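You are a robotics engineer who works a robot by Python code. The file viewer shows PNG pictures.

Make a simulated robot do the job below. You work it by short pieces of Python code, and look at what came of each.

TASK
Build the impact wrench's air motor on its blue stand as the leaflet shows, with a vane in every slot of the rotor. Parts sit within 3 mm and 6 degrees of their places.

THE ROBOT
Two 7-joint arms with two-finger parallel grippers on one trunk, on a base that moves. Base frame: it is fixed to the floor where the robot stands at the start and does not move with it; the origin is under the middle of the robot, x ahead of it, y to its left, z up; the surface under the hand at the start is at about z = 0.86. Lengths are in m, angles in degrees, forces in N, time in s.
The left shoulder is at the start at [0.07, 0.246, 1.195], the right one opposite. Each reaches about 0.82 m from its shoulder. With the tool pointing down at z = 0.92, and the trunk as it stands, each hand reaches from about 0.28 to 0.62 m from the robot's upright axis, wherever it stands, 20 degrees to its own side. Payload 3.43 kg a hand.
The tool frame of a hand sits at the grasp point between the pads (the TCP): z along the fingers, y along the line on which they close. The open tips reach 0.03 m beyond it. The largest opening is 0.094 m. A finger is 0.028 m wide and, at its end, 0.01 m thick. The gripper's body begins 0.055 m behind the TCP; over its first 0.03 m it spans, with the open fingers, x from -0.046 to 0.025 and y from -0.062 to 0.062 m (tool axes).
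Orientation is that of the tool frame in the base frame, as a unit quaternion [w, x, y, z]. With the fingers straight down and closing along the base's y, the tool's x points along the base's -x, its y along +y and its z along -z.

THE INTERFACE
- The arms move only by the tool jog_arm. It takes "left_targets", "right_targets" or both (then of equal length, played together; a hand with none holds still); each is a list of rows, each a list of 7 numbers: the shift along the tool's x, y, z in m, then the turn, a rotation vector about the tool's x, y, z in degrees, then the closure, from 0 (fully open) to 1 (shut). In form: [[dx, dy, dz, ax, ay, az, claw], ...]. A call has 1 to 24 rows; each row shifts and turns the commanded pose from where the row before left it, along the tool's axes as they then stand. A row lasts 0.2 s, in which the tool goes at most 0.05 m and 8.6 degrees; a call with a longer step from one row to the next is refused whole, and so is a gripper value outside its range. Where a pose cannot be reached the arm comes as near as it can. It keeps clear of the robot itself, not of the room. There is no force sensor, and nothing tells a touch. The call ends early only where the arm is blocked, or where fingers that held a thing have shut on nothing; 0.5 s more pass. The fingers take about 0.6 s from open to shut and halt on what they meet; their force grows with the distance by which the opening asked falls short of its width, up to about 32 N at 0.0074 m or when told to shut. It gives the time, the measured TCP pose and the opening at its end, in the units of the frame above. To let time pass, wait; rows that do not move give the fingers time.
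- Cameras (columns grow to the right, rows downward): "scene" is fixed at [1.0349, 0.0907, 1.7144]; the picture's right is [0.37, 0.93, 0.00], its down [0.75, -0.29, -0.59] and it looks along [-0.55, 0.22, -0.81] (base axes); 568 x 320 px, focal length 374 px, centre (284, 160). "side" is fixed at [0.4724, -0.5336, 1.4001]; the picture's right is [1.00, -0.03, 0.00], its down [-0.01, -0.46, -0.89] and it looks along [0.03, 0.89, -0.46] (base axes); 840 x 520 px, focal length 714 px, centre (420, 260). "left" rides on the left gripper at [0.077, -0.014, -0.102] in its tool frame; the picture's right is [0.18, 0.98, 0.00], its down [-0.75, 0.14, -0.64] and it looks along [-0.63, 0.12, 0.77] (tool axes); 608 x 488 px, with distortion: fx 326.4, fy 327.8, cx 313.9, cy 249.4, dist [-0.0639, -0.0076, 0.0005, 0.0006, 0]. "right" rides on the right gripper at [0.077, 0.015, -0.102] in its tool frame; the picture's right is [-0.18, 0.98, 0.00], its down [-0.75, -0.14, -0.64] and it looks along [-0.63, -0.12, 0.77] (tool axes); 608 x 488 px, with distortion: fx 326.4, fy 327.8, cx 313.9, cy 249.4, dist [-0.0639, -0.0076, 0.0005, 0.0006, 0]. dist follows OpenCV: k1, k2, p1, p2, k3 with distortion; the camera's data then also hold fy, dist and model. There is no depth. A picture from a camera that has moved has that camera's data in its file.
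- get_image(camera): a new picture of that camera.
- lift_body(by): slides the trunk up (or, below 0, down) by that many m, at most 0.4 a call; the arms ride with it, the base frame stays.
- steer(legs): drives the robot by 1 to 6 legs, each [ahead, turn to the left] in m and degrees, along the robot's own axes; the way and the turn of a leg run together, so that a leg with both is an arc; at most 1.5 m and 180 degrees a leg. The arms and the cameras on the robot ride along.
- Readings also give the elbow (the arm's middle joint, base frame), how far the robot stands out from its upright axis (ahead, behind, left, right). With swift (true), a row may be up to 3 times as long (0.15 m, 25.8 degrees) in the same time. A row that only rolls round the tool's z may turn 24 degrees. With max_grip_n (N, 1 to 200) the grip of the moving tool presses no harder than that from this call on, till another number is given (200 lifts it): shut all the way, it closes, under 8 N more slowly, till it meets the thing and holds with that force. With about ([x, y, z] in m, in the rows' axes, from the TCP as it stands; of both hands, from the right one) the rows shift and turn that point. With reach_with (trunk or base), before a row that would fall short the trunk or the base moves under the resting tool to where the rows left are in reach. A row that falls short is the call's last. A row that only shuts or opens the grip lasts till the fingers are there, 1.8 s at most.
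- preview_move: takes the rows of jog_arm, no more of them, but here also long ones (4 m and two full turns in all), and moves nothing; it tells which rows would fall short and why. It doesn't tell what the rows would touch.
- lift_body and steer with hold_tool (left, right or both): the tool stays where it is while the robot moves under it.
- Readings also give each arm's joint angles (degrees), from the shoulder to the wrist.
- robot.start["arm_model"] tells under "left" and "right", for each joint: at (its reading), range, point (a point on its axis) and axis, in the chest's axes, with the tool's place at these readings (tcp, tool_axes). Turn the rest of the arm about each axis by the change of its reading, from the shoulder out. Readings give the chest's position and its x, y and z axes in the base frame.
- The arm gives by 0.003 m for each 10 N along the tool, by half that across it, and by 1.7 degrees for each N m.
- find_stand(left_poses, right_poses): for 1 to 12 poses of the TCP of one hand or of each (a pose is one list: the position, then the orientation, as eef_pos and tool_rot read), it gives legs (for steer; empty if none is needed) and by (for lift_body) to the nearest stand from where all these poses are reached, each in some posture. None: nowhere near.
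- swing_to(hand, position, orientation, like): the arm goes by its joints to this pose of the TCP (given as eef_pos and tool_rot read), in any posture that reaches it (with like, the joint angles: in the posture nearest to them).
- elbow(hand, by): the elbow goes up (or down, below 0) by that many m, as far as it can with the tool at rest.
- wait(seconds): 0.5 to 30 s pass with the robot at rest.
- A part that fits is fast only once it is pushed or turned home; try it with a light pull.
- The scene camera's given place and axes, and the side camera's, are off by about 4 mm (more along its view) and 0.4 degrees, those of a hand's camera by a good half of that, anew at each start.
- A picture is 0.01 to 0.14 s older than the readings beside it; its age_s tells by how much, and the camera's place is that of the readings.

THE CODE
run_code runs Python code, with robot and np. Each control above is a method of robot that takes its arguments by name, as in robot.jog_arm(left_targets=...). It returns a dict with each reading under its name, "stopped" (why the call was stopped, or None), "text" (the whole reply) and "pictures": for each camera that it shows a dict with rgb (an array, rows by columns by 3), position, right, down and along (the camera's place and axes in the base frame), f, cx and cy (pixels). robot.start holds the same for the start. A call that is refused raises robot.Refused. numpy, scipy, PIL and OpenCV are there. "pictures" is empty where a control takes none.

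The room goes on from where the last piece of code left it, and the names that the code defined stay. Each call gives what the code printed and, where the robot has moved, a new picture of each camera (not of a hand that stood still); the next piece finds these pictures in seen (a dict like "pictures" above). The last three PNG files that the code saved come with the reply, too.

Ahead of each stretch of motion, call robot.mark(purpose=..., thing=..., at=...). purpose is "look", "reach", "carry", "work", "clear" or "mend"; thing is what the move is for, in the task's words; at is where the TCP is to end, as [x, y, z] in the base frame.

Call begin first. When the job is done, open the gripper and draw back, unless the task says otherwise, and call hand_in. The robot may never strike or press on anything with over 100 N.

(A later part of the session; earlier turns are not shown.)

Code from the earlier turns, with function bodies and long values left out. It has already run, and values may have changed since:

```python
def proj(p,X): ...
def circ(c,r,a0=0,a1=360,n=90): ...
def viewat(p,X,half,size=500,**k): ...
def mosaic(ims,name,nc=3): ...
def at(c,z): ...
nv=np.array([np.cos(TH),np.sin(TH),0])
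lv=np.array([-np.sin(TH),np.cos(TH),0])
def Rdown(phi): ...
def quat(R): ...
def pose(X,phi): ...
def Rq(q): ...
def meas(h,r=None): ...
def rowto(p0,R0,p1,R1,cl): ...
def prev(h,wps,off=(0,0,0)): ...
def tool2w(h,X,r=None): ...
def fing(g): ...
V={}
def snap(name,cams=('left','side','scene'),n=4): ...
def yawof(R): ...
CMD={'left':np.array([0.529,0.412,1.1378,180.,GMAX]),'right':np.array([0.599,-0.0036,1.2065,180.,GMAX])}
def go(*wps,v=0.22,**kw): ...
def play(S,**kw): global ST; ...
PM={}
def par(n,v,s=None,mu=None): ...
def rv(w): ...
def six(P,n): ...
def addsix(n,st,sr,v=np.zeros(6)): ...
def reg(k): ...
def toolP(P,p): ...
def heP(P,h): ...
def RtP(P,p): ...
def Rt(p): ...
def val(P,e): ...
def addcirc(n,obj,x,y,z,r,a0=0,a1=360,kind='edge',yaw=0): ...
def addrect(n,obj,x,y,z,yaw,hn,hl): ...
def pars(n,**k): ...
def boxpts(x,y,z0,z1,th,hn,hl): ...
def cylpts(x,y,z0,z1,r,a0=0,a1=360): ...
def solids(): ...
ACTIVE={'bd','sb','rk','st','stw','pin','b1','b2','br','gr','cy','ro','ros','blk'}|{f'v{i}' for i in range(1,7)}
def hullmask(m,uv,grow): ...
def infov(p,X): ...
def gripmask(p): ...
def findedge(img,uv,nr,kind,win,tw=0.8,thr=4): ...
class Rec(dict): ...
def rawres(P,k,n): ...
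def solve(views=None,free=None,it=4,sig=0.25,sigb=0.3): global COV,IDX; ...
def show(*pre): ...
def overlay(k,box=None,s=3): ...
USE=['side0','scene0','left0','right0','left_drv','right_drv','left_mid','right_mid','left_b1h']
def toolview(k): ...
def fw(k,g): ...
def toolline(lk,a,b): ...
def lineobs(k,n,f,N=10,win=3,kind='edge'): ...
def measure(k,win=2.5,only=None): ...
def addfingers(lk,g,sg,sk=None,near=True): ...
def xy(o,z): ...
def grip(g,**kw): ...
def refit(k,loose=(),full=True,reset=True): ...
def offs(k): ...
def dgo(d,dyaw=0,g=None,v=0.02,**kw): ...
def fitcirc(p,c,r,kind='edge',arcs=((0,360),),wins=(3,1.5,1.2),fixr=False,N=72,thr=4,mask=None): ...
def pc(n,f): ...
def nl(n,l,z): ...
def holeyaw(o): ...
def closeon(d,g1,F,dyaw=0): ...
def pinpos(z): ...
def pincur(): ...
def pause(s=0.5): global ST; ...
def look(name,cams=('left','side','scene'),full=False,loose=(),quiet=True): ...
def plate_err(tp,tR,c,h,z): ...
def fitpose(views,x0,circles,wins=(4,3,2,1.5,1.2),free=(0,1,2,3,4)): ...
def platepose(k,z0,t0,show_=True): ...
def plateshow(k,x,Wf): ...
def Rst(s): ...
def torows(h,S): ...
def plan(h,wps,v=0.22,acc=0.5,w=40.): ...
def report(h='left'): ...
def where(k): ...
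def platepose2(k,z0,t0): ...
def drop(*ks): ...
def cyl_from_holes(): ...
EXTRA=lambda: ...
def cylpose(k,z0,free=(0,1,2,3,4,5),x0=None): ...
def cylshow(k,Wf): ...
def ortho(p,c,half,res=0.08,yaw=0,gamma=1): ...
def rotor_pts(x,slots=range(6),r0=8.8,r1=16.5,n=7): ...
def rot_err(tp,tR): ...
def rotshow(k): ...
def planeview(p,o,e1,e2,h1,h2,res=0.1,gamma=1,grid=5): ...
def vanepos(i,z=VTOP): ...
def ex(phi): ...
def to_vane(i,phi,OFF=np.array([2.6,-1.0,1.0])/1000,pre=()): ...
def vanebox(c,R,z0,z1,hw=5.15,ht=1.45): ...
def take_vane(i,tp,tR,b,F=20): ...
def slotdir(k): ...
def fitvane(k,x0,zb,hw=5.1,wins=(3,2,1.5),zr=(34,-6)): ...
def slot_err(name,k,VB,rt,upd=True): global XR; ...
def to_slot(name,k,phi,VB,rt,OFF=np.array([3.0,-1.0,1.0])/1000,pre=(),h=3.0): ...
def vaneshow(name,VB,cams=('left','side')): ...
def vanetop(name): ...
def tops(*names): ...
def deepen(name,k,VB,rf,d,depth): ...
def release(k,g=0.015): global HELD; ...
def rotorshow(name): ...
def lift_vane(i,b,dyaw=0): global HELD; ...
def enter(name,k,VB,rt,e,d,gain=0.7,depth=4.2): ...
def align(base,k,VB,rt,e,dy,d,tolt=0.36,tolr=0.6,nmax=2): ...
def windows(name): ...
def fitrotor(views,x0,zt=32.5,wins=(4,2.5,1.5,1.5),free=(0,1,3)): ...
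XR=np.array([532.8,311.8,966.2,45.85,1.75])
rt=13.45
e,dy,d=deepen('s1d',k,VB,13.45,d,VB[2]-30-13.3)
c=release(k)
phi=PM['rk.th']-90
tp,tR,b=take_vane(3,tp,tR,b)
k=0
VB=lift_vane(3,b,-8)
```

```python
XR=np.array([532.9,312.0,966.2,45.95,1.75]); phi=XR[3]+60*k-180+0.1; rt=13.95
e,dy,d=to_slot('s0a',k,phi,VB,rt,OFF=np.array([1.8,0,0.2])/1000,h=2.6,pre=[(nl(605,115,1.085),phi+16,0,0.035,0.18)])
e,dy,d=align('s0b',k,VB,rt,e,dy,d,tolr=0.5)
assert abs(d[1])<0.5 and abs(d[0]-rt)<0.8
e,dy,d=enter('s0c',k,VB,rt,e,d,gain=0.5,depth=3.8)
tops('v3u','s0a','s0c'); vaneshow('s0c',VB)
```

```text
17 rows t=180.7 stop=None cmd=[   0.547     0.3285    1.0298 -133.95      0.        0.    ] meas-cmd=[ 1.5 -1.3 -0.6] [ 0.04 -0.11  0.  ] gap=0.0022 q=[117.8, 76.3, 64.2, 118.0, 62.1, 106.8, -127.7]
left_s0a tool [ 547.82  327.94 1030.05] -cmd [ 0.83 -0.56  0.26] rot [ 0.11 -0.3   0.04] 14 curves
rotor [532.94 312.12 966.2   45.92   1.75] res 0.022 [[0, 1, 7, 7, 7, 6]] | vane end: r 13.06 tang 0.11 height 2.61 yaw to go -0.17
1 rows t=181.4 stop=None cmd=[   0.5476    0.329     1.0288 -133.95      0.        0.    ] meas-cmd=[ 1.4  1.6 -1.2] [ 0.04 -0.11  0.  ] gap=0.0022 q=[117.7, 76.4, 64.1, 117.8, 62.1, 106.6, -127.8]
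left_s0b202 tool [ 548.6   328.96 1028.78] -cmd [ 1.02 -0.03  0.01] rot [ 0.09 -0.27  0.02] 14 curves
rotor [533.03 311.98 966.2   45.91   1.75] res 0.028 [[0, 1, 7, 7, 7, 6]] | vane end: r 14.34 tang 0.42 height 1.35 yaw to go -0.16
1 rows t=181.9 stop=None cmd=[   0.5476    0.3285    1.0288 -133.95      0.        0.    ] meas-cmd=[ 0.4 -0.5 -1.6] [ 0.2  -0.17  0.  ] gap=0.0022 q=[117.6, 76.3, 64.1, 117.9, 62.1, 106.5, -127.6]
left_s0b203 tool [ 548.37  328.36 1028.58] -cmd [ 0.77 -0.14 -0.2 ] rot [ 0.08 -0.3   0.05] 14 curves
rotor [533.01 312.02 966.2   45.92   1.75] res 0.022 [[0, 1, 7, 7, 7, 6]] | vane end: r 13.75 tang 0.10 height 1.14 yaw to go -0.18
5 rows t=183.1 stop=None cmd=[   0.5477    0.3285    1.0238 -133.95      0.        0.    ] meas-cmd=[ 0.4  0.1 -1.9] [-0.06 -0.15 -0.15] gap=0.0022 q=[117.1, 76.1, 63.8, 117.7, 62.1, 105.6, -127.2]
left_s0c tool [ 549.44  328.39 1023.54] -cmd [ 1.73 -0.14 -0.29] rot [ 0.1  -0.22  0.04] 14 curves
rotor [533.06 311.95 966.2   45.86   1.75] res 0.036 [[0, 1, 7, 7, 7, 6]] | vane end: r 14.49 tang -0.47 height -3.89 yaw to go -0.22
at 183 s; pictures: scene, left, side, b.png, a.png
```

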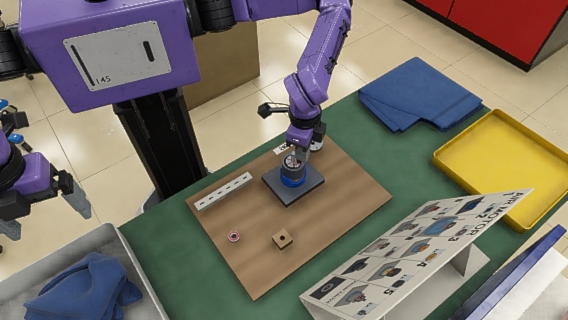

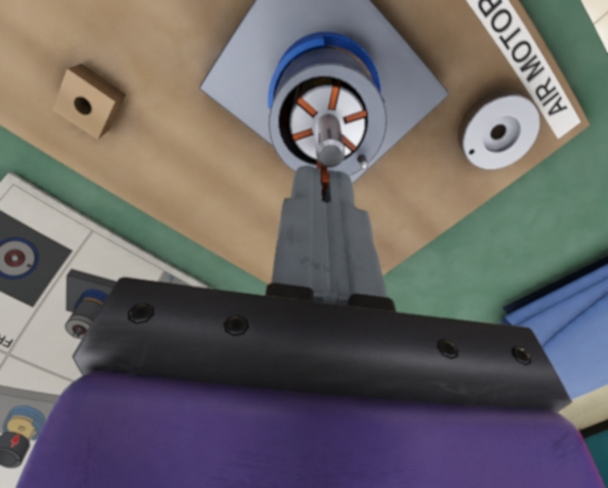

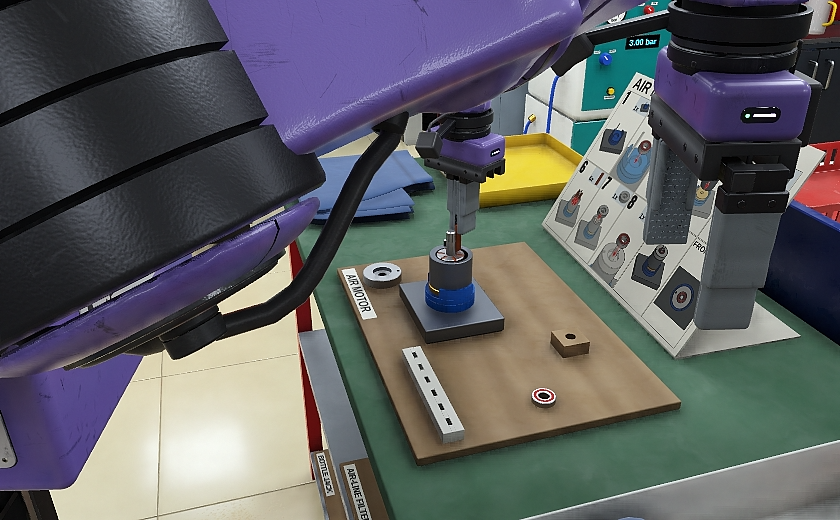

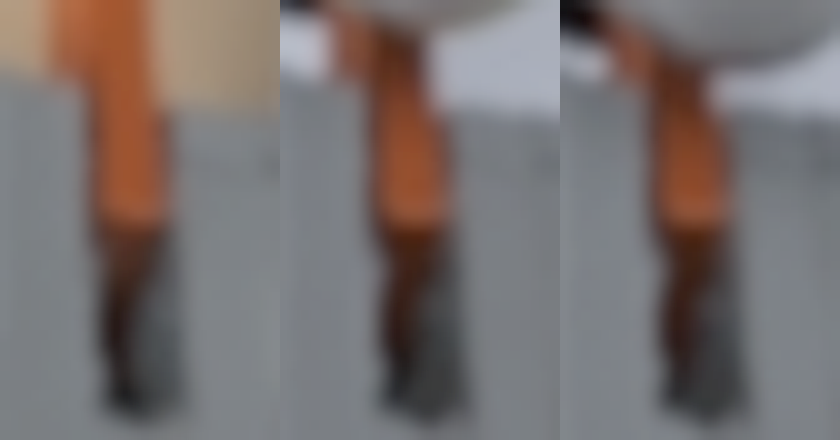

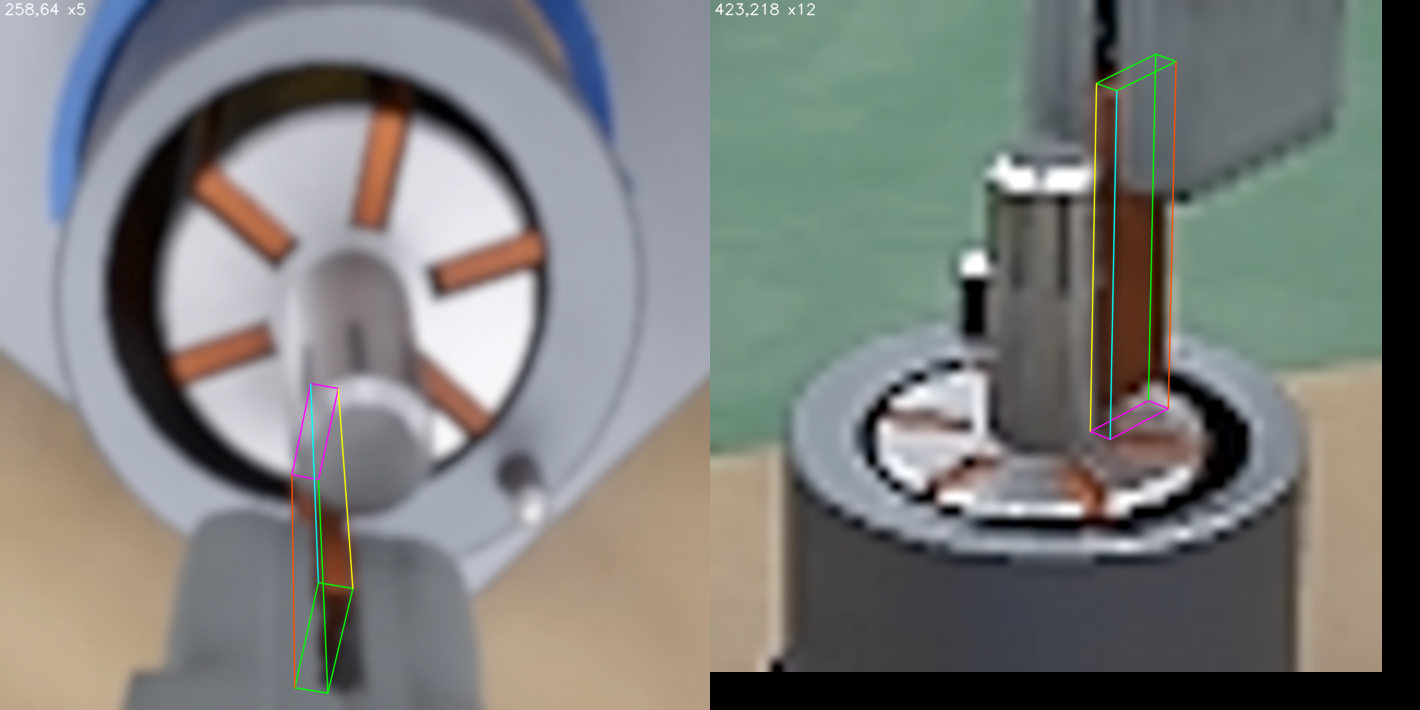

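```python
robot.mark(purpose='carry',thing='vane',at=(CMD['left'][:3]+[0,0,-0.0153]).tolist())
e,dy,d=deepen('s0d',k,VB,13.6,d,VB[2]-30-12)
print(CMD['left']); show('gr','b2'); print(holeyaw('gr'), xy('gr',0.886))
```

```text
6 rows t=184.8 stop=None cmd=[   0.5469    0.3281    1.0085 -133.95      0.        0.    ] meas-cmd=[ 1.4  1.3 -0.2] [-0.02 -0.26 -0.15] gap=0.0022 q=[115.7, 76.4, 63.0, 118.1, 61.9, 103.1, -125.9]
left_s0d tool [ 548.32  328.41 1009.47] -cmd [1.47 0.29 0.94] rot [ 0.08 -0.29  0.04] 14 curves
rotor [533.01 311.98 966.2   45.91   1.75] res 0.035 [[0, 1, 7, 7, 7, 6]] | vane end: r 13.76 tang 0.21 height -17.96 yaw to go -0.18
[   0.5469    0.3281    1.0085 -133.95      0.        0.    ]
gr x=437.52 y=413.22 z=885.83 r=28.44 ri=6.30 zi=878.00 rp=14.50 hx=461.64 hy=414.31 rh=2.17
b2 x=629.65 y=118.40
2.589549672767244 [0.4375 0.4132 0.886 ]
at 185 s; pictures: scene, left, side
```

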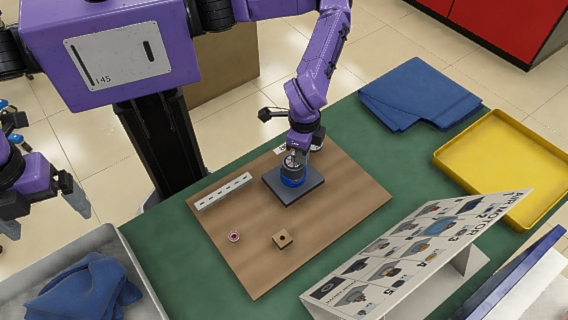

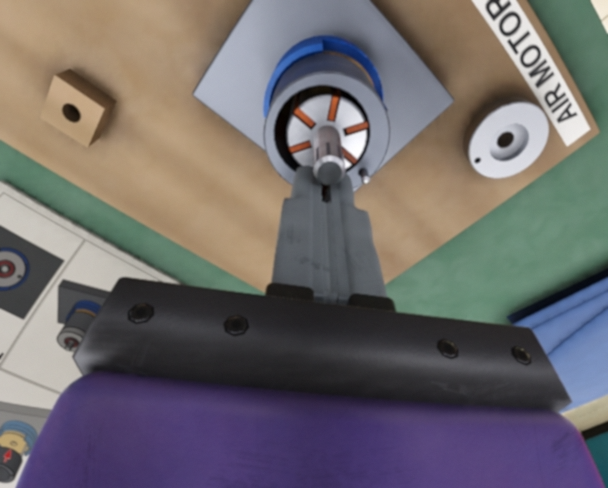

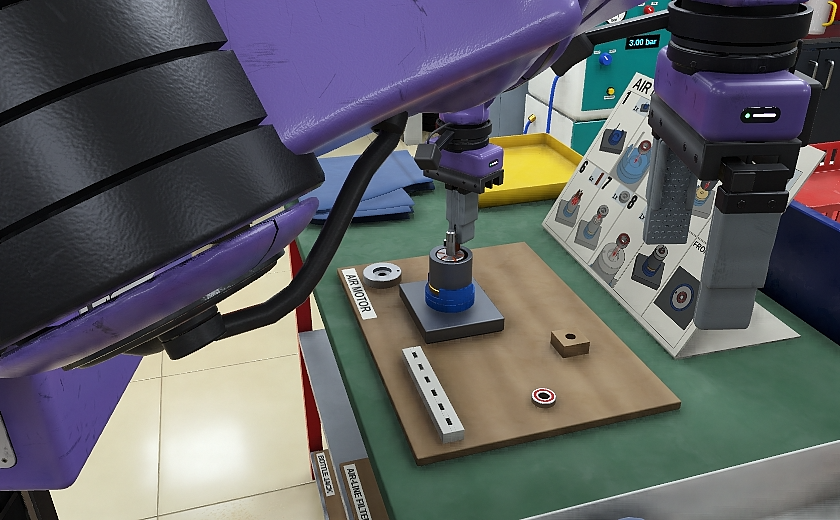

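```python
c=release(k)
look('s0r',('left','side'))
X=np.array([0.533,0.312,0.966])
mosaic([viewat(V['left_s0r'],X,0.04),viewat(V['side_s0r'],X,0.04)],'a.png',2)
drop('left_s0r')
print(ACTIVE)
```

```text
1 rows t=185.4 stop=None cmd=[   0.5469    0.3281    1.0085 -133.95      0.015     0.    ] meas-cmd=[ 1.   0.2 -0.9] [-0.02 -0.26 -0.15] gap=0.0154 q=[115.7, 76.5, 62.9, 118.2, 61.8, 103.1, -126.0]
left_s0r tool [ 547.49  329.41 1008.65] -cmd [0.64 1.29 0.12] rot [ 0.05 -0.31  0.02] 14 curves
{'stw', 'blk', 'pin', 'b2', 'gr', 'rk', 'cyP', 'sb', 'bd', 'st', 'roP', 'brP'}
at 185 s; pictures: scene, left, side, a.png
```

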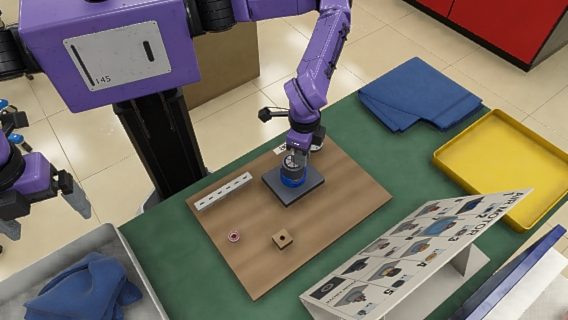

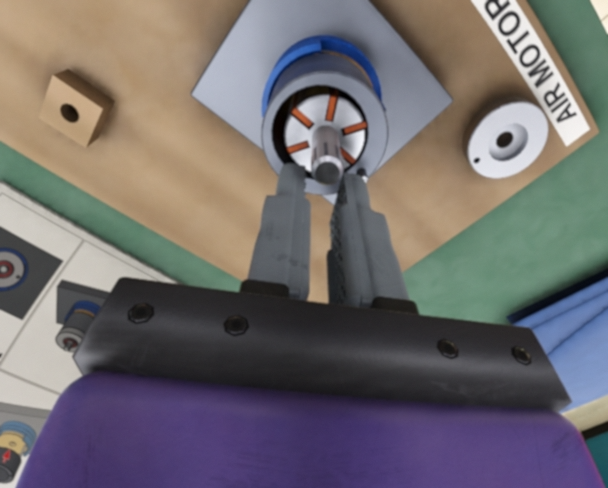

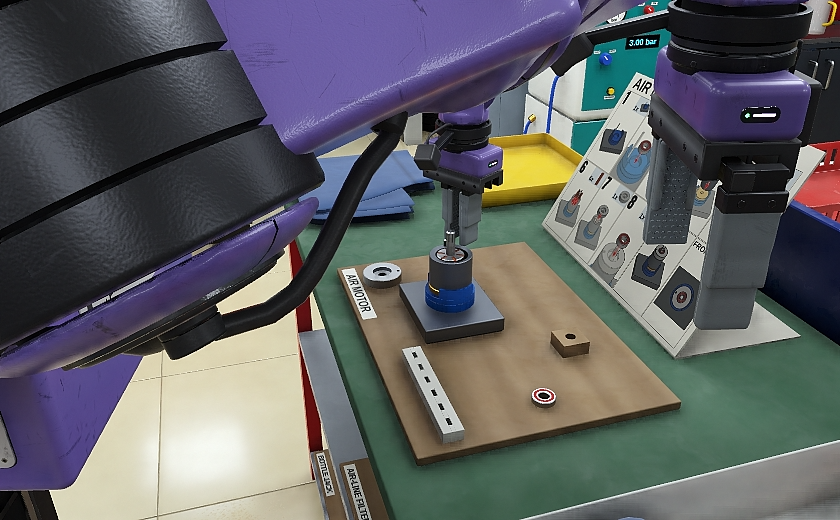

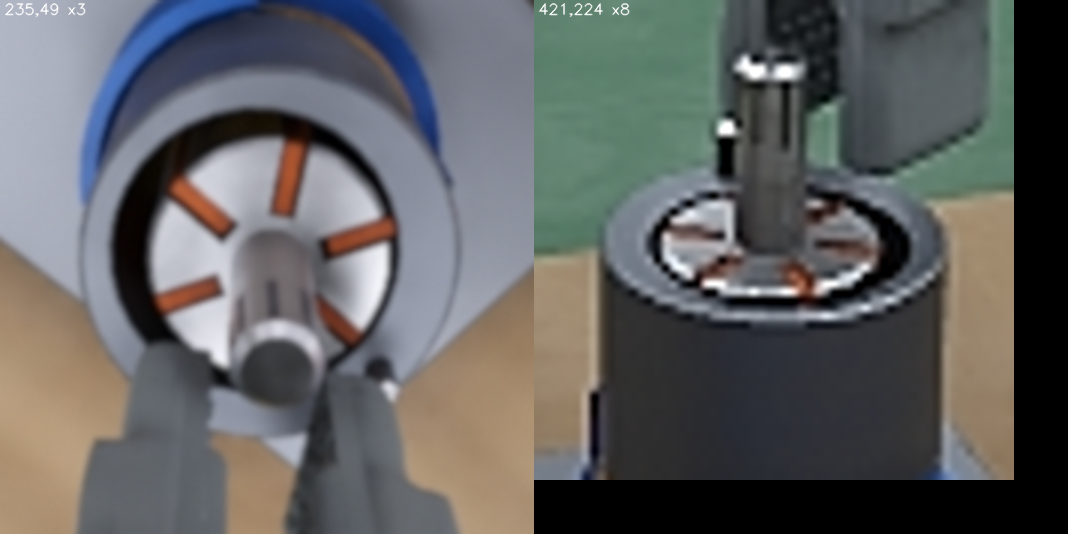

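```python
show('pin','sb','brP','cyP','roP')
G=xy('gr',0.927); OFF=np.array([0.002,-0.0005,0.0008]); hy=holeyaw('gr')
u=slotdir(0)
robot.mark(purpose='reach',thing='grey end plate',at=(xy('gr',0.906)).tolist())
S=plan('left',[(c+0.010*u+[0,0,0.052],None,None,0.02,0.12),(xy('gr',1.03)-OFF,hy,0.08,0.04),(G-OFF,None,None,0,0.12)])
print(np.round(S,3))
print(robot.preview_move(left_targets=torows('left',S[:24]))['text'])
```

```text
pin x=526.99 y=335.64 z=974.79 r=1.66
sb x=532.88 y=312.51 z=893.13 th=15.35 hn=54.23 hl=64.20
brP 
cyP 
roP 
[[   0.548    0.329    1.018 -133.95     0.015    0.   ]
 [   0.551    0.332    1.04  -133.95     0.015    0.   ]
 [   0.549    0.337    1.054 -129.61     0.017    0.   ]
 [   0.544    0.341    1.057 -123.221    0.02     0.   ]
 [   0.538    0.346    1.056 -115.976    0.024    0.   ]
 [   0.532    0.35     1.055 -108.279    0.027    0.   ]
 [   0.525    0.354    1.053 -100.577    0.031    0.   ]
 [   0.518    0.359    1.051  -92.876    0.035    0.   ]
 [   0.512    0.363    1.049  -85.174    0.038    0.   ]
 [   0.505    0.368    1.048  -77.472    0.042    0.   ]
 [   0.498    0.372    1.046  -69.77     0.046    0.   ]
 [   0.492    0.377    1.044  -62.068    0.049    0.   ]
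 [   0.485    0.381    1.042  -54.367    0.053    0.   ]
 [   0.478    0.385    1.041  -46.665    0.057    0.   ]
 [   0.472    0.39     1.039  -38.963    0.06     0.   ]
 [   0.465    0.394    1.037  -31.304    0.064    0.   ]
 [   0.459    0.398    1.034  -23.969    0.067    0.   ]
 [   0.453    0.402    1.031  -17.027    0.071    0.   ]
 [   0.447    0.406    1.025  -10.524    0.074    0.   ]
 [   0.442    0.41     1.018   -4.518    0.077    0.   ]
 [   0.437    0.413    1.005    0.855    0.079    0.   ]
 [   0.436    0.414    0.981    2.59     0.08     0.   ]
 [   0.436    0.414    0.958    2.59     0.08     0.   ]
 [   0.436    0.414    0.935    2.59     0.08     0.   ]
 [   0.436    0.414    0.926    2.59     0.08     0.   ]]
every row is in reach
at 185 s; pictures: scene, side
```

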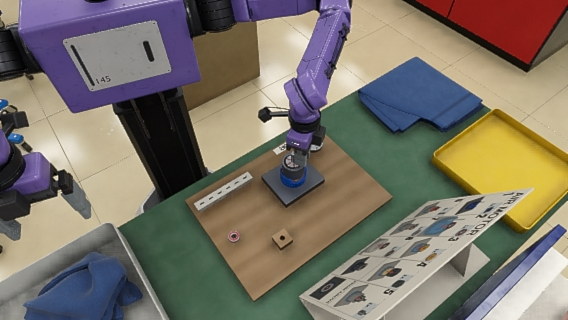

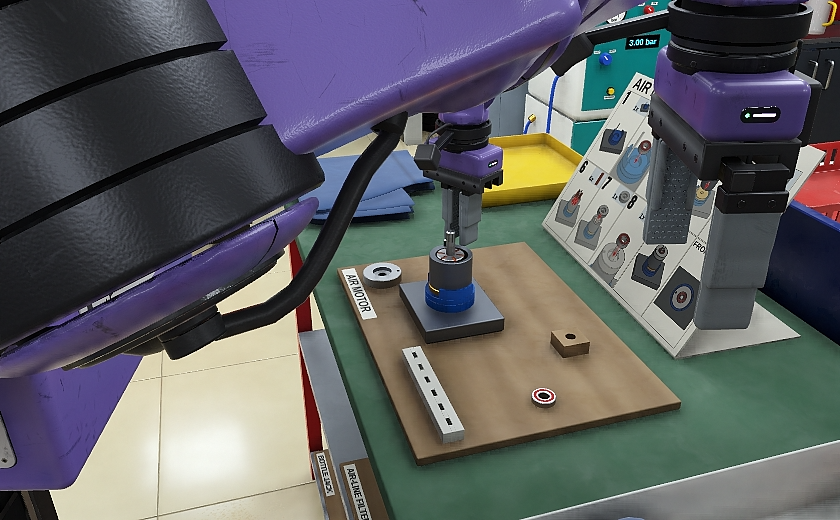

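```python
S=plan('left',[(c+0.010*u+[0,0,0.052],None,None,0.02,0.12),(xy('gr',1.03)-OFF,hy,0.08,0.04),(G-OFF+[0,0,0.002],None,None,0,0.12)],w=41.5)
print(len(S), np.abs(np.diff(S[:,3])).max())
assert len(S)<=24
play(S)
tp,tR=look('g1',loose=('gr.x','gr.y','gr.hx','gr.hy'))
show('gr'); print(holeyaw('gr'))
print('plate in tool',np.round(tR.T@(xy('gr',0.886)-tp)*1000,2))
X=xy('gr',0.885)
mosaic([viewat(V['left_g1'],X,0.05,600),viewat(V['side_g1'],X,0.05,600),viewat(V['side_g1'],xy('st',0.966),0.04,600),viewat(V['scene_g1'],xy('st',0.966),0.04,600)],'a.png',2)
```

```text
24 8.067950387314447
24 rows t=190.7 stop=None cmd=[0.4355 0.4137 0.9282 2.5895 0.08   0.    ] meas-cmd=[-0.2 -1.9 -1.3] [-0.    0.11 -0.3 ] gap=0.0799 q=[117.9, 110.9, 51.3, 131.6, 41.2, 105.8, -6.7]
left_g1 tool [435.17 412.91 927.74] -cmd [-0.36 -0.82 -0.46] rot [ 0.02  0.12 -0.19] 10 curves
gr x=437.53(0.14) y=413.23(0.13) z=885.83 r=28.44 ri=6.30 zi=878.00 rp=14.50 hx=460.94(0.13) hy=414.17(0.10) rh=2.17
2.2991081094930657
plate in tool [ 2.47 -0.21 41.74]
at 191 s; pictures: scene, left, side, a.png
```

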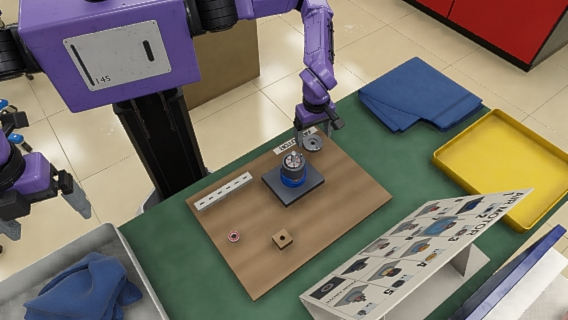

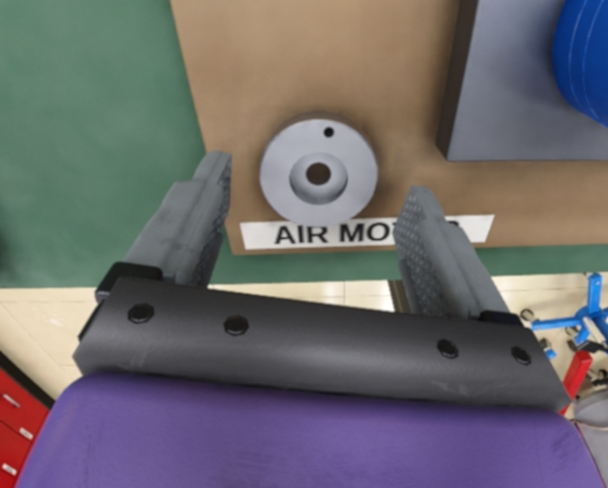

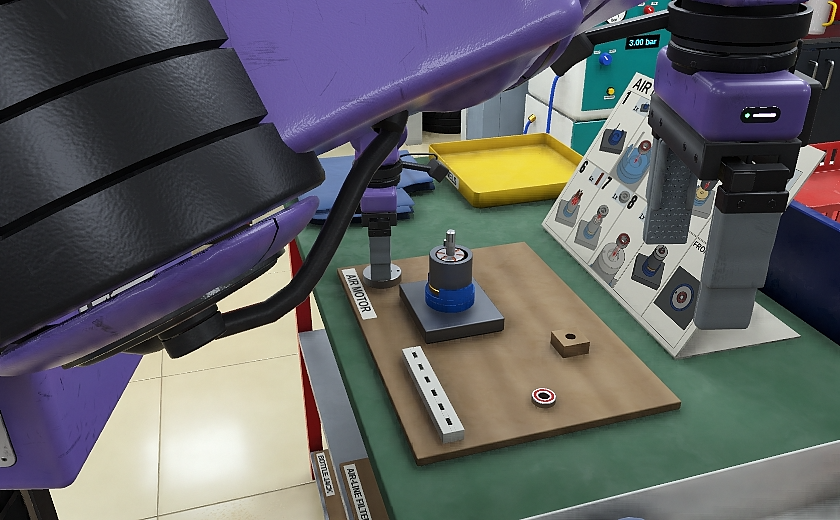

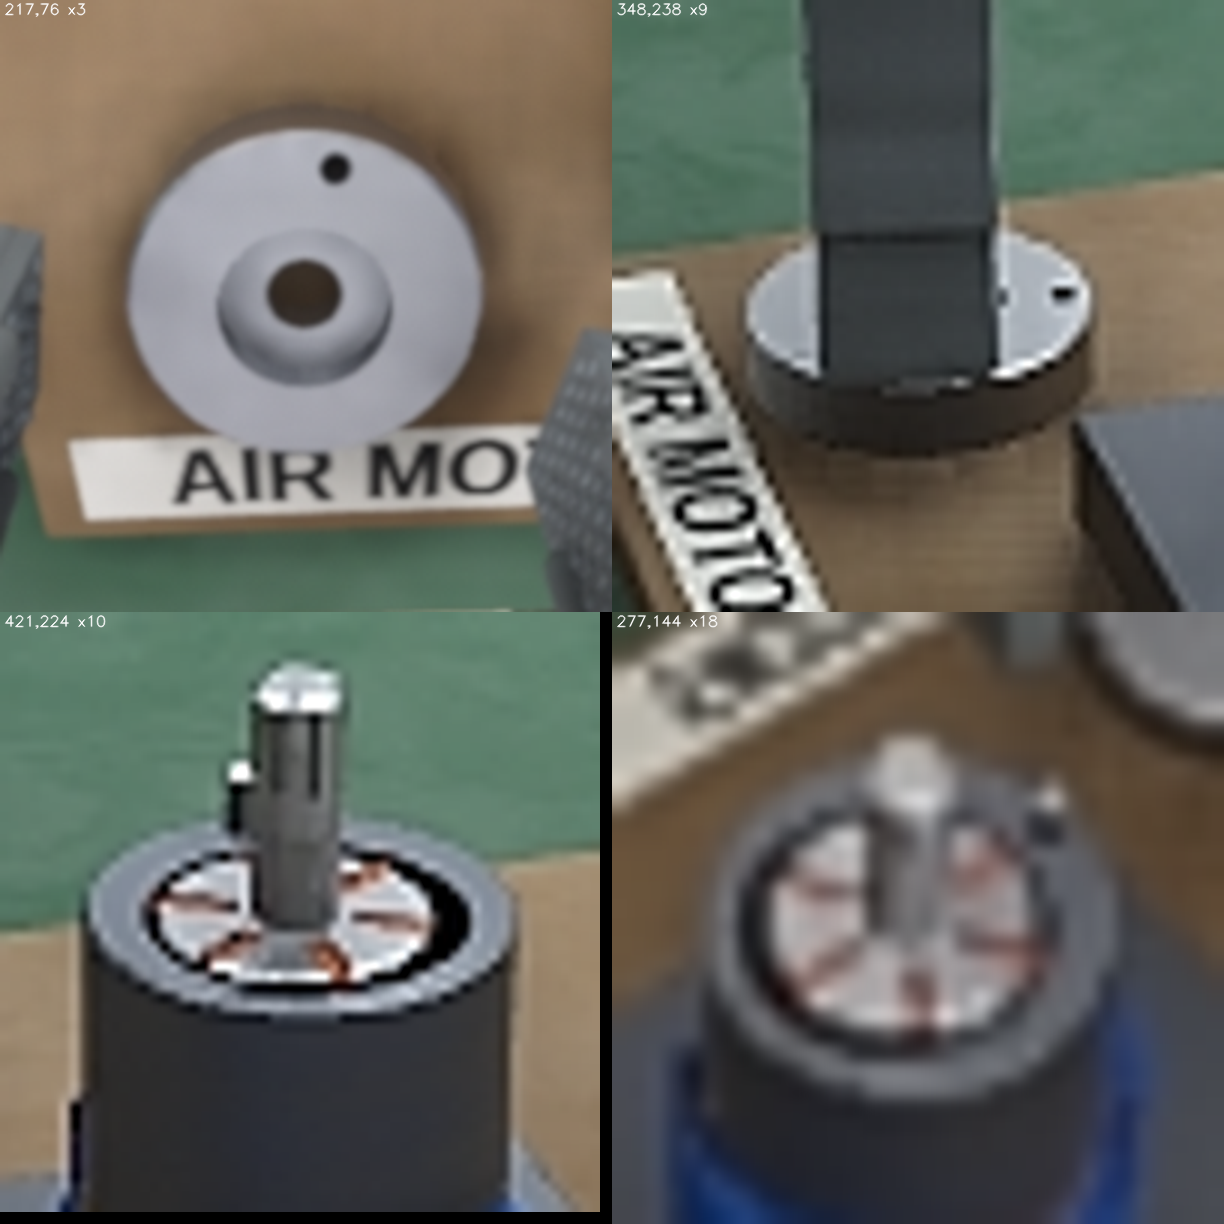

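```python
p=V['left_g1']
C0=xy('gr',0.886)*1000
for lab,cc,r_,kind,w in [('outer',C0,28.5,'edge',(3,1.5,1.2)),('pocket',C0,14.3,'edge',(2,1.5,1.2)),('bore',np.r_[C0[:2],878],6.3,'edge',(3,1.5,1.2)),('hole',[PM['gr.hx'],PM['gr.hy'],886],2.3,'edge',(2,1.5,1.2))]:
    pc(lab,fitcirc(p,cc,r_,kind,wins=w))
go((xy('gr',0.9055)-offs('left_g1'),holeyaw('gr')+0.2,0.074),v=0.035)
tp,tR=look('g2',loose=('gr.x','gr.y','gr.hx','gr.hy'))
show('gr'); print(holeyaw('gr'))
b=tR.T@(xy('gr',0.886)-tp)*1000; print('plate in tool',np.round(b,2))
mosaic([viewat(V['left_g2'],X,0.05,600),viewat(V['side_g2'],X,0.05,600)],'a.png',2)
```

```text
outer [437.53 413.25 886.  ] r 28.86 res 0.246 n 60
pocket [437.05 413.11 886.  ] r 14.33 res 0.082 n 71
bore [436.03 412.87 878.  ] r 6.29 res 0.044 n 72
hole [461.   414.19 886.  ] r 2.16 res 0.036 n 72
4 rows t=192.2 stop=None cmd=[0.4379 0.4141 0.906  2.4991 0.074  0.    ] meas-cmd=[ 0.7 -1.5 -0.7] [-0.    0.11 -0.21] gap=0.0735 q=[118.4, 109.6, 46.7, 129.8, 41.3, 100.8, -4.0]
left_g2 tool [437.87 412.99 905.75] -cmd [-0.01 -1.06 -0.21] rot [ 0.01  0.2  -0.11] 10 curves
gr x=437.70(0.13) y=413.26(0.10) z=885.83 r=28.44 ri=6.30 zi=878.00 rp=14.50 hx=461.08(0.12) hy=414.20(0.09) rh=2.17
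2.2950186997561994
plate in tool [-0.1  -0.28 19.75]
at 192 s; pictures: scene, left, side, a.png
```

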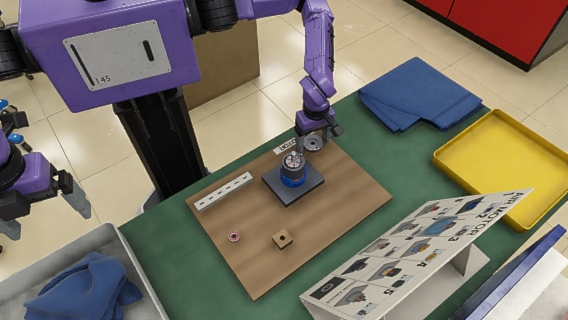

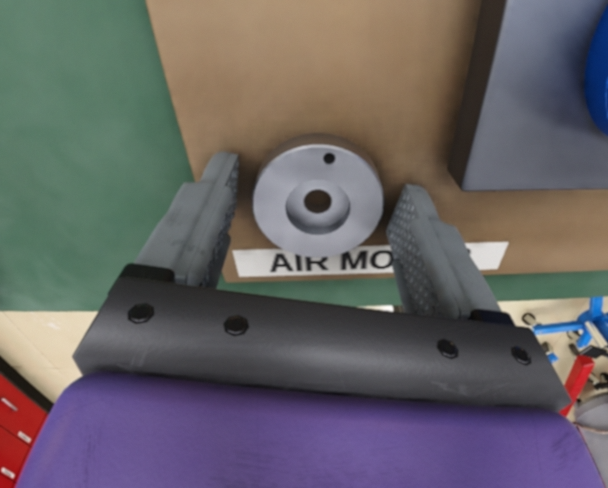

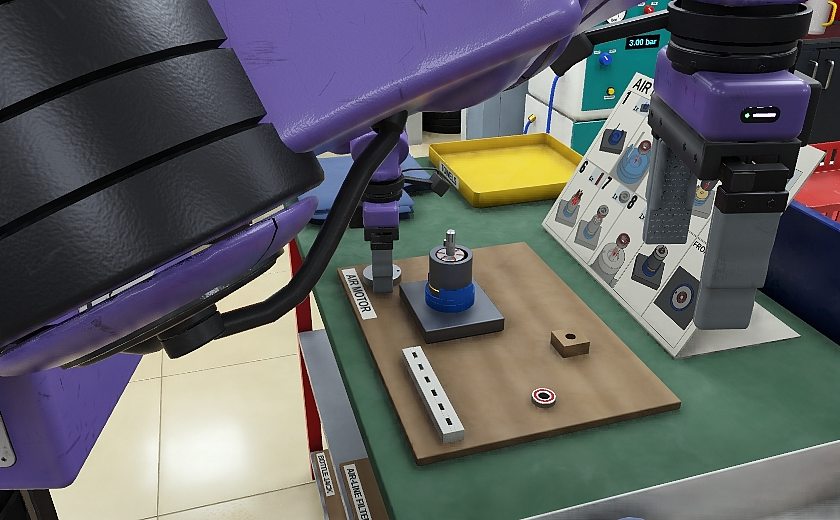

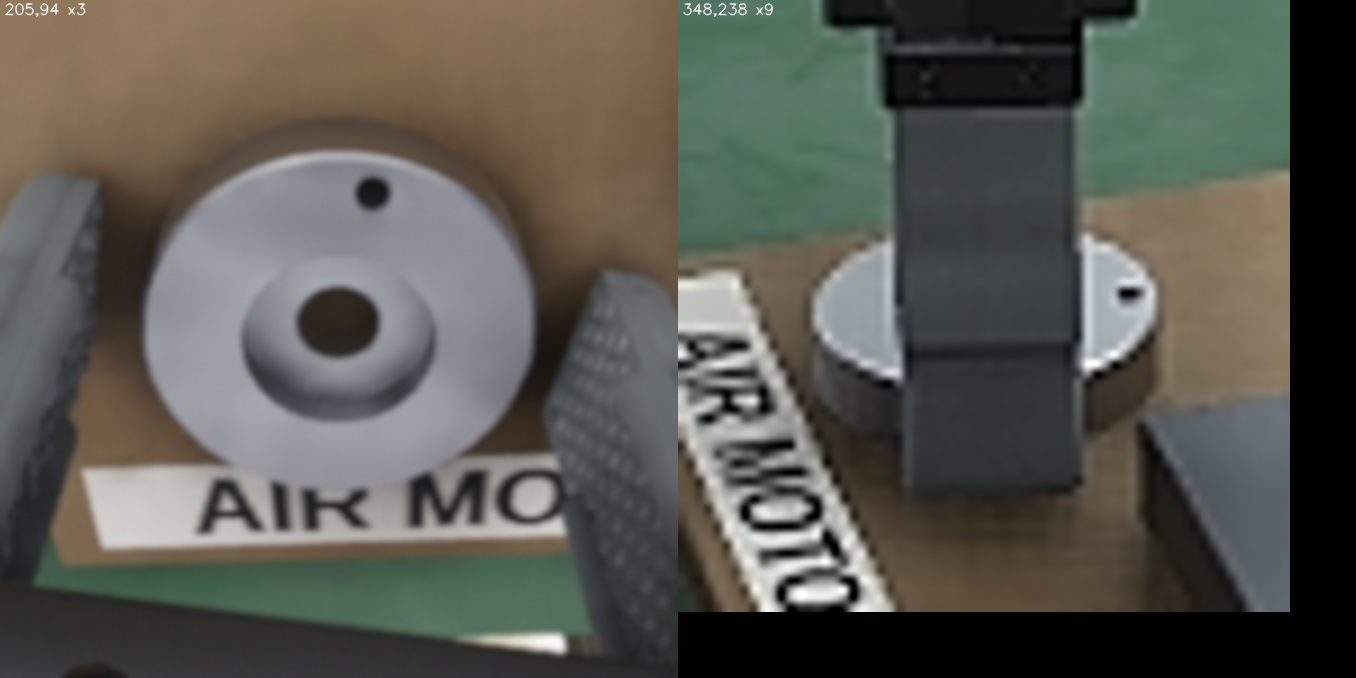

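```python
closeon(tR@np.array([b[0],b[1],0])/1000,0.064,200)
tp,tR=look('g3',loose=())
for key in ['left_g1','left_g2','left_g3','left_s0r']:
    p=V[key]; print(key)
    if key=='left_s0r': continue
    C0=xy('gr',0.8848)*1000
    for lab,cc,r_,kind,w,arcs in [('outer',C0,28.8,'edge',(2,1.5,1.2),((0,360),)),('pocket',C0,14.3,'edge',(2,1.5,1.2),((0,360),)),('bore',np.r_[C0[:2],875],6.3,'edge',(3,1.5,1.2),((0,360),)),('hole',[PM['gr.hx']-0.4,PM['gr.hy'],884.8],2.3,'edge',(2,1.5,1.2),((0,360),))]:
        pc(lab,fitcirc(p,cc,r_,kind,arcs=arcs,wins=w))
mosaic([viewat(V['left_g3'],X,0.04,800),viewat(V['side_g3'],X,0.05,600)],'a.png',2)
```

```text
2 rows t=193.4 stop=None cmd=[0.4378 0.4143 0.906  2.4991 0.     0.    ] meas-cmd=[ 1.5 -1.2 -2.1] [-0.    0.11 -0.21] gap=0.0574 q=[118.6, 109.3, 46.5, 129.6, 41.5, 100.6, -3.9]
left_g3 tool [439.02 413.25 905.49] -cmd [ 1.25 -1.08 -0.47] rot [ 0.05  0.18 -0.21] 9 curves
left_g1
outer [436.92 413.09 884.8 ] r 29.1 res 0.249 n 60
pocket [436.44 412.95 884.8 ] r 14.45 res 0.082 n 71
bore [434.55 412.48 875.  ] r 6.41 res 0.044 n 72
hole [460.58 414.04 884.8 ] r 2.18 res 0.036 n 72
left_g2
outer [436.88 413.1  884.8 ] r 29.28 res 0.127 n 57
pocket [436.38 412.93 884.8 ] r 14.48 res 0.062 n 63
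bore [434.05 412.37 875.  ] r 6.47 res 0.052 n 72
hole [460.63 414.05 884.8 ] r 2.24 res 0.046 n 72
left_g3
outer [436.87 413.05 884.8 ] r 29.29 res 0.127 n 57
pocket [436.37 412.86 884.8 ] r 14.47 res 0.063 n 63
bore [434.01 412.31 875.  ] r 6.46 res 0.043 n 72
hole [460.59 413.85 884.8 ] r 2.24 res 0.041 n 72
left_s0r
at 193 s; pictures: scene, left, side, a.png
```

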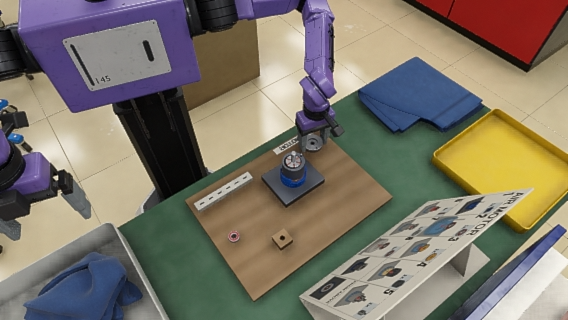

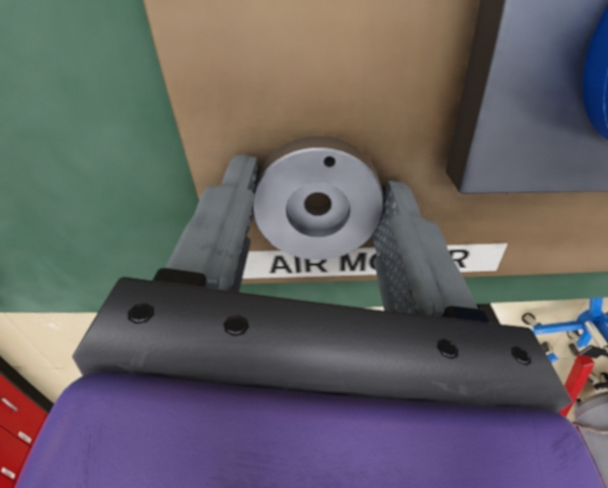

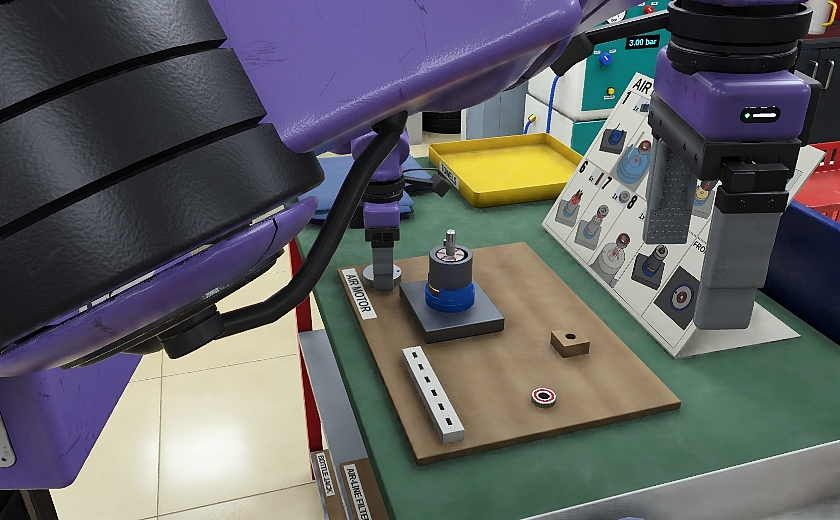

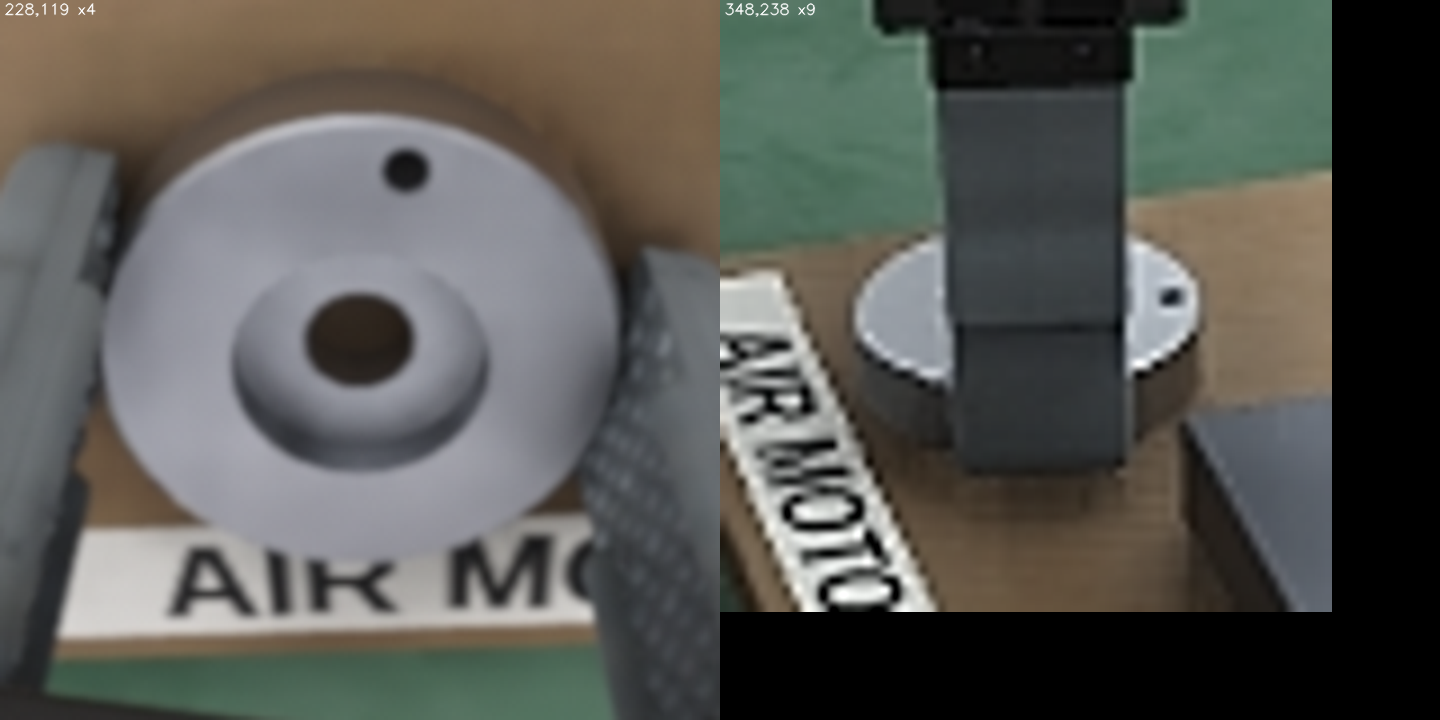

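```python
keys=[k_ for k_ in V if k_.startswith('left_')]
C0=np.array([436.8,413.1,885.3])
rows=[]
for key in keys:
    p=V[key]
    try: R_,t_=Rt(p)
    except Exception as ex: continue
    dep=(C0/1000-t_)@R_[:,2]
    if dep<0.05 or dep>0.33: continue
    uv=proj(p,C0/1000)
    if not(50<uv[0]<560 and 50<uv[1]<270): continue
    print(key,np.round(uv),round(dep,3),np.round((t_[:2]-C0[:2]/1000)/(t_[2]-C0[2]/1000),2), key in USE)
```

```text
left_b1h [419.  54.] 0.139 [-0.32  0.01] True
left_b1g [451.  58.] 0.11 [-0.41 -0.02] True
left_brh [106. 161.] 0.101 [ 1.68 -0.03] True
left_brd [326. 255.] 0.088 [ 1.93 -0.01] True
left_s2a [216. 206.] 0.291 [ 0.61 -0.4 ] True
left_s2b168 [215. 207.] 0.289 [ 0.61 -0.4 ] False
left_s2c [213. 211.] 0.285 [ 0.63 -0.41] False
left_s2d [208. 220.] 0.272 [ 0.67 -0.44] False
left_s1a [364. 234.] 0.31 [ 0.51 -0.59] True
left_s1b185 [363. 235.] 0.308 [ 0.51 -0.6 ] False
left_s1c [365. 239.] 0.306 [ 0.52 -0.61] False
left_s1d [365. 249.] 0.296 [ 0.55 -0.65] False
left_s0a [497. 132.] 0.246 [ 0.28 -0.61] True
left_s0b202 [498. 131.] 0.244 [ 0.29 -0.61] False
left_s0b203 [498. 132.] 0.244 [ 0.28 -0.62] False
left_s0c [502. 134.] 0.24 [ 0.3  -0.63] False
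left_s0d [509. 142.] 0.23 [ 0.31 -0.67] False
left_s0r [509. 142.] 0.229 [ 0.31 -0.67] False
left_g1 [319. 180.] 0.16 [0.51 0.13] True
left_g2 [318. 209.] 0.145 [0.63 0.16] True
left_g3 [318. 211.] 0.146 [0.64 0.16] True
at 193 s; pictures: none, as the robot has not moved
```

```python
ks=['left_s0a','left_s0b202','left_s0c','left_s0d','left_s0r','left_g1','left_g2']
for lab,cc,r_ in [('outer',C0,29),('pocket',C0,14.4),('bore',np.r_[C0[:2],879],6.3),('hole',np.array([460.8,414.1,885.3]),2.2)]:
    A=[];y=[];rs=[]
    for key in ks:
        p=V[key]; R_,t_=Rt(p)
        f=fitcirc(p,cc,r_,'edge',wins=(2,1.5,1.2)); s=(t_[:2]*1000-f['c'][:2])/(t_[2]*1000-cc[2])
        w=2 if '_g' in key else 1
        A+=[w*np.array([1,0,-s[0]]),w*np.array([0,1,-s[1]])]; y+=list(w*f['c'][:2]); rs.append(round(f['r'],2))
    A=np.array(A);y=np.array(y); x=np.linalg.lstsq(A,y,rcond=None)[0]
    print(lab,np.round(x+[0,0,cc[2]],2),'res',np.round(A@x-y,2),rs)
# side silhouettes
p=V['side_s0r']
for z in (884.8,885.8):
    pc('side top',fitcirc(p,np.r_[C0[:2],z],29,'edge',arcs=((10,170),),wins=(2,1.5,1.2),fixr=True))
    pc('side top near',fitcirc(p,np.r_[C0[:2],z],29,'edge',arcs=((190,350),),wins=(2,1.5,1.2),fixr=True))
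pc('bottom near',fitcirc(p,np.r_[C0[:2],872.8],29,'edge',arcs=((200,340),),wins=(2,1.5,1.2),fixr=True))
for key in ['left_g1','left_g2','left_g3']:
    pc('bottom near',fitcirc(V[key],np.r_[C0[:2],872.8],29,'edge',arcs=((-35,60),),wins=(2,1.5,1.2),fixr=True,thr=1))
mosaic([viewat(V['left_s0r'],X,0.04,700),viewat(V['side_s0r'],X,0.04,700),viewat(V['left_g2'],X,0.04,700,gamma=0.5),viewat(V['left_g3'],X,0.02,700,gamma=0.5)],'a.png',2)
```

```text
outer [437.48 413.25 885.85] res [ 0.01 -0.02  0.01  0.02  0.   -0.02  0.03 -0.    0.   -0.02  0.07  0.05 -0.09 -0.03] [np.float64(28.76), np.float64(28.79), np.float64(28.79), np.float64(28.78), np.float64(28.74), np.float64(29.0), np.float64(29.16)]
pocket [437.39 413.12 886.29] res [-0.22  0.05 -0.2   0.07 -0.2   0.1  -0.17  0.06 -0.2   0.03  0.36 -0.06  0.13 -0.1 ] [np.float64(14.26), np.float64(14.27), np.float64(14.26), np.float64(14.24), np.float64(14.22), np.float64(14.4), np.float64(14.42)]
bore [437.44 413.17 880.55] res [-0.14  0.03 -0.16  0.09 -0.18  0.09 -0.16  0.05 -0.19  0.01  0.3  -0.05  0.12 -0.08] [np.float64(5.91), np.float64(5.91), np.float64(5.91), np.float64(5.95), np.float64(5.93), np.float64(6.25), np.float64(6.27)]
hole [461.4  414.26 886.53] res [-0.17 -0.   -0.21  0.08 -0.23  0.06 -0.2   0.06 -0.16  0.01  0.44 -0.    0.05 -0.1 ] [np.float64(1.75), np.float64(1.74), np.float64(1.78), np.float64(1.8), np.float64(1.78), np.float64(2.17), np.float64(2.23)]
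side top [437.25 415.32 884.8 ] r 29.0 res 0.123 n 32
side top near [437.43 414.82 884.8 ] r 29.0 res 0.125 n 32
side top [437.3  413.41 885.8 ] r 29.0 res 0.129 n 32
side top near [437.5  413.06 885.8 ] r 29.0 res 0.127 n 32
bottom near [437.49 412.97 872.8 ] r 29.0 res 0.158 n 26
bottom near [437.25 413.14 872.8 ] r 29.0 res 0.147 n 19
bottom near [437.31 413.24 872.8 ] r 29.0 res 0.132 n 17
bottom near [437.34 413.2  872.8 ] r 29.0 res 0.158 n 18
at 193 s; pictures: a.png
```

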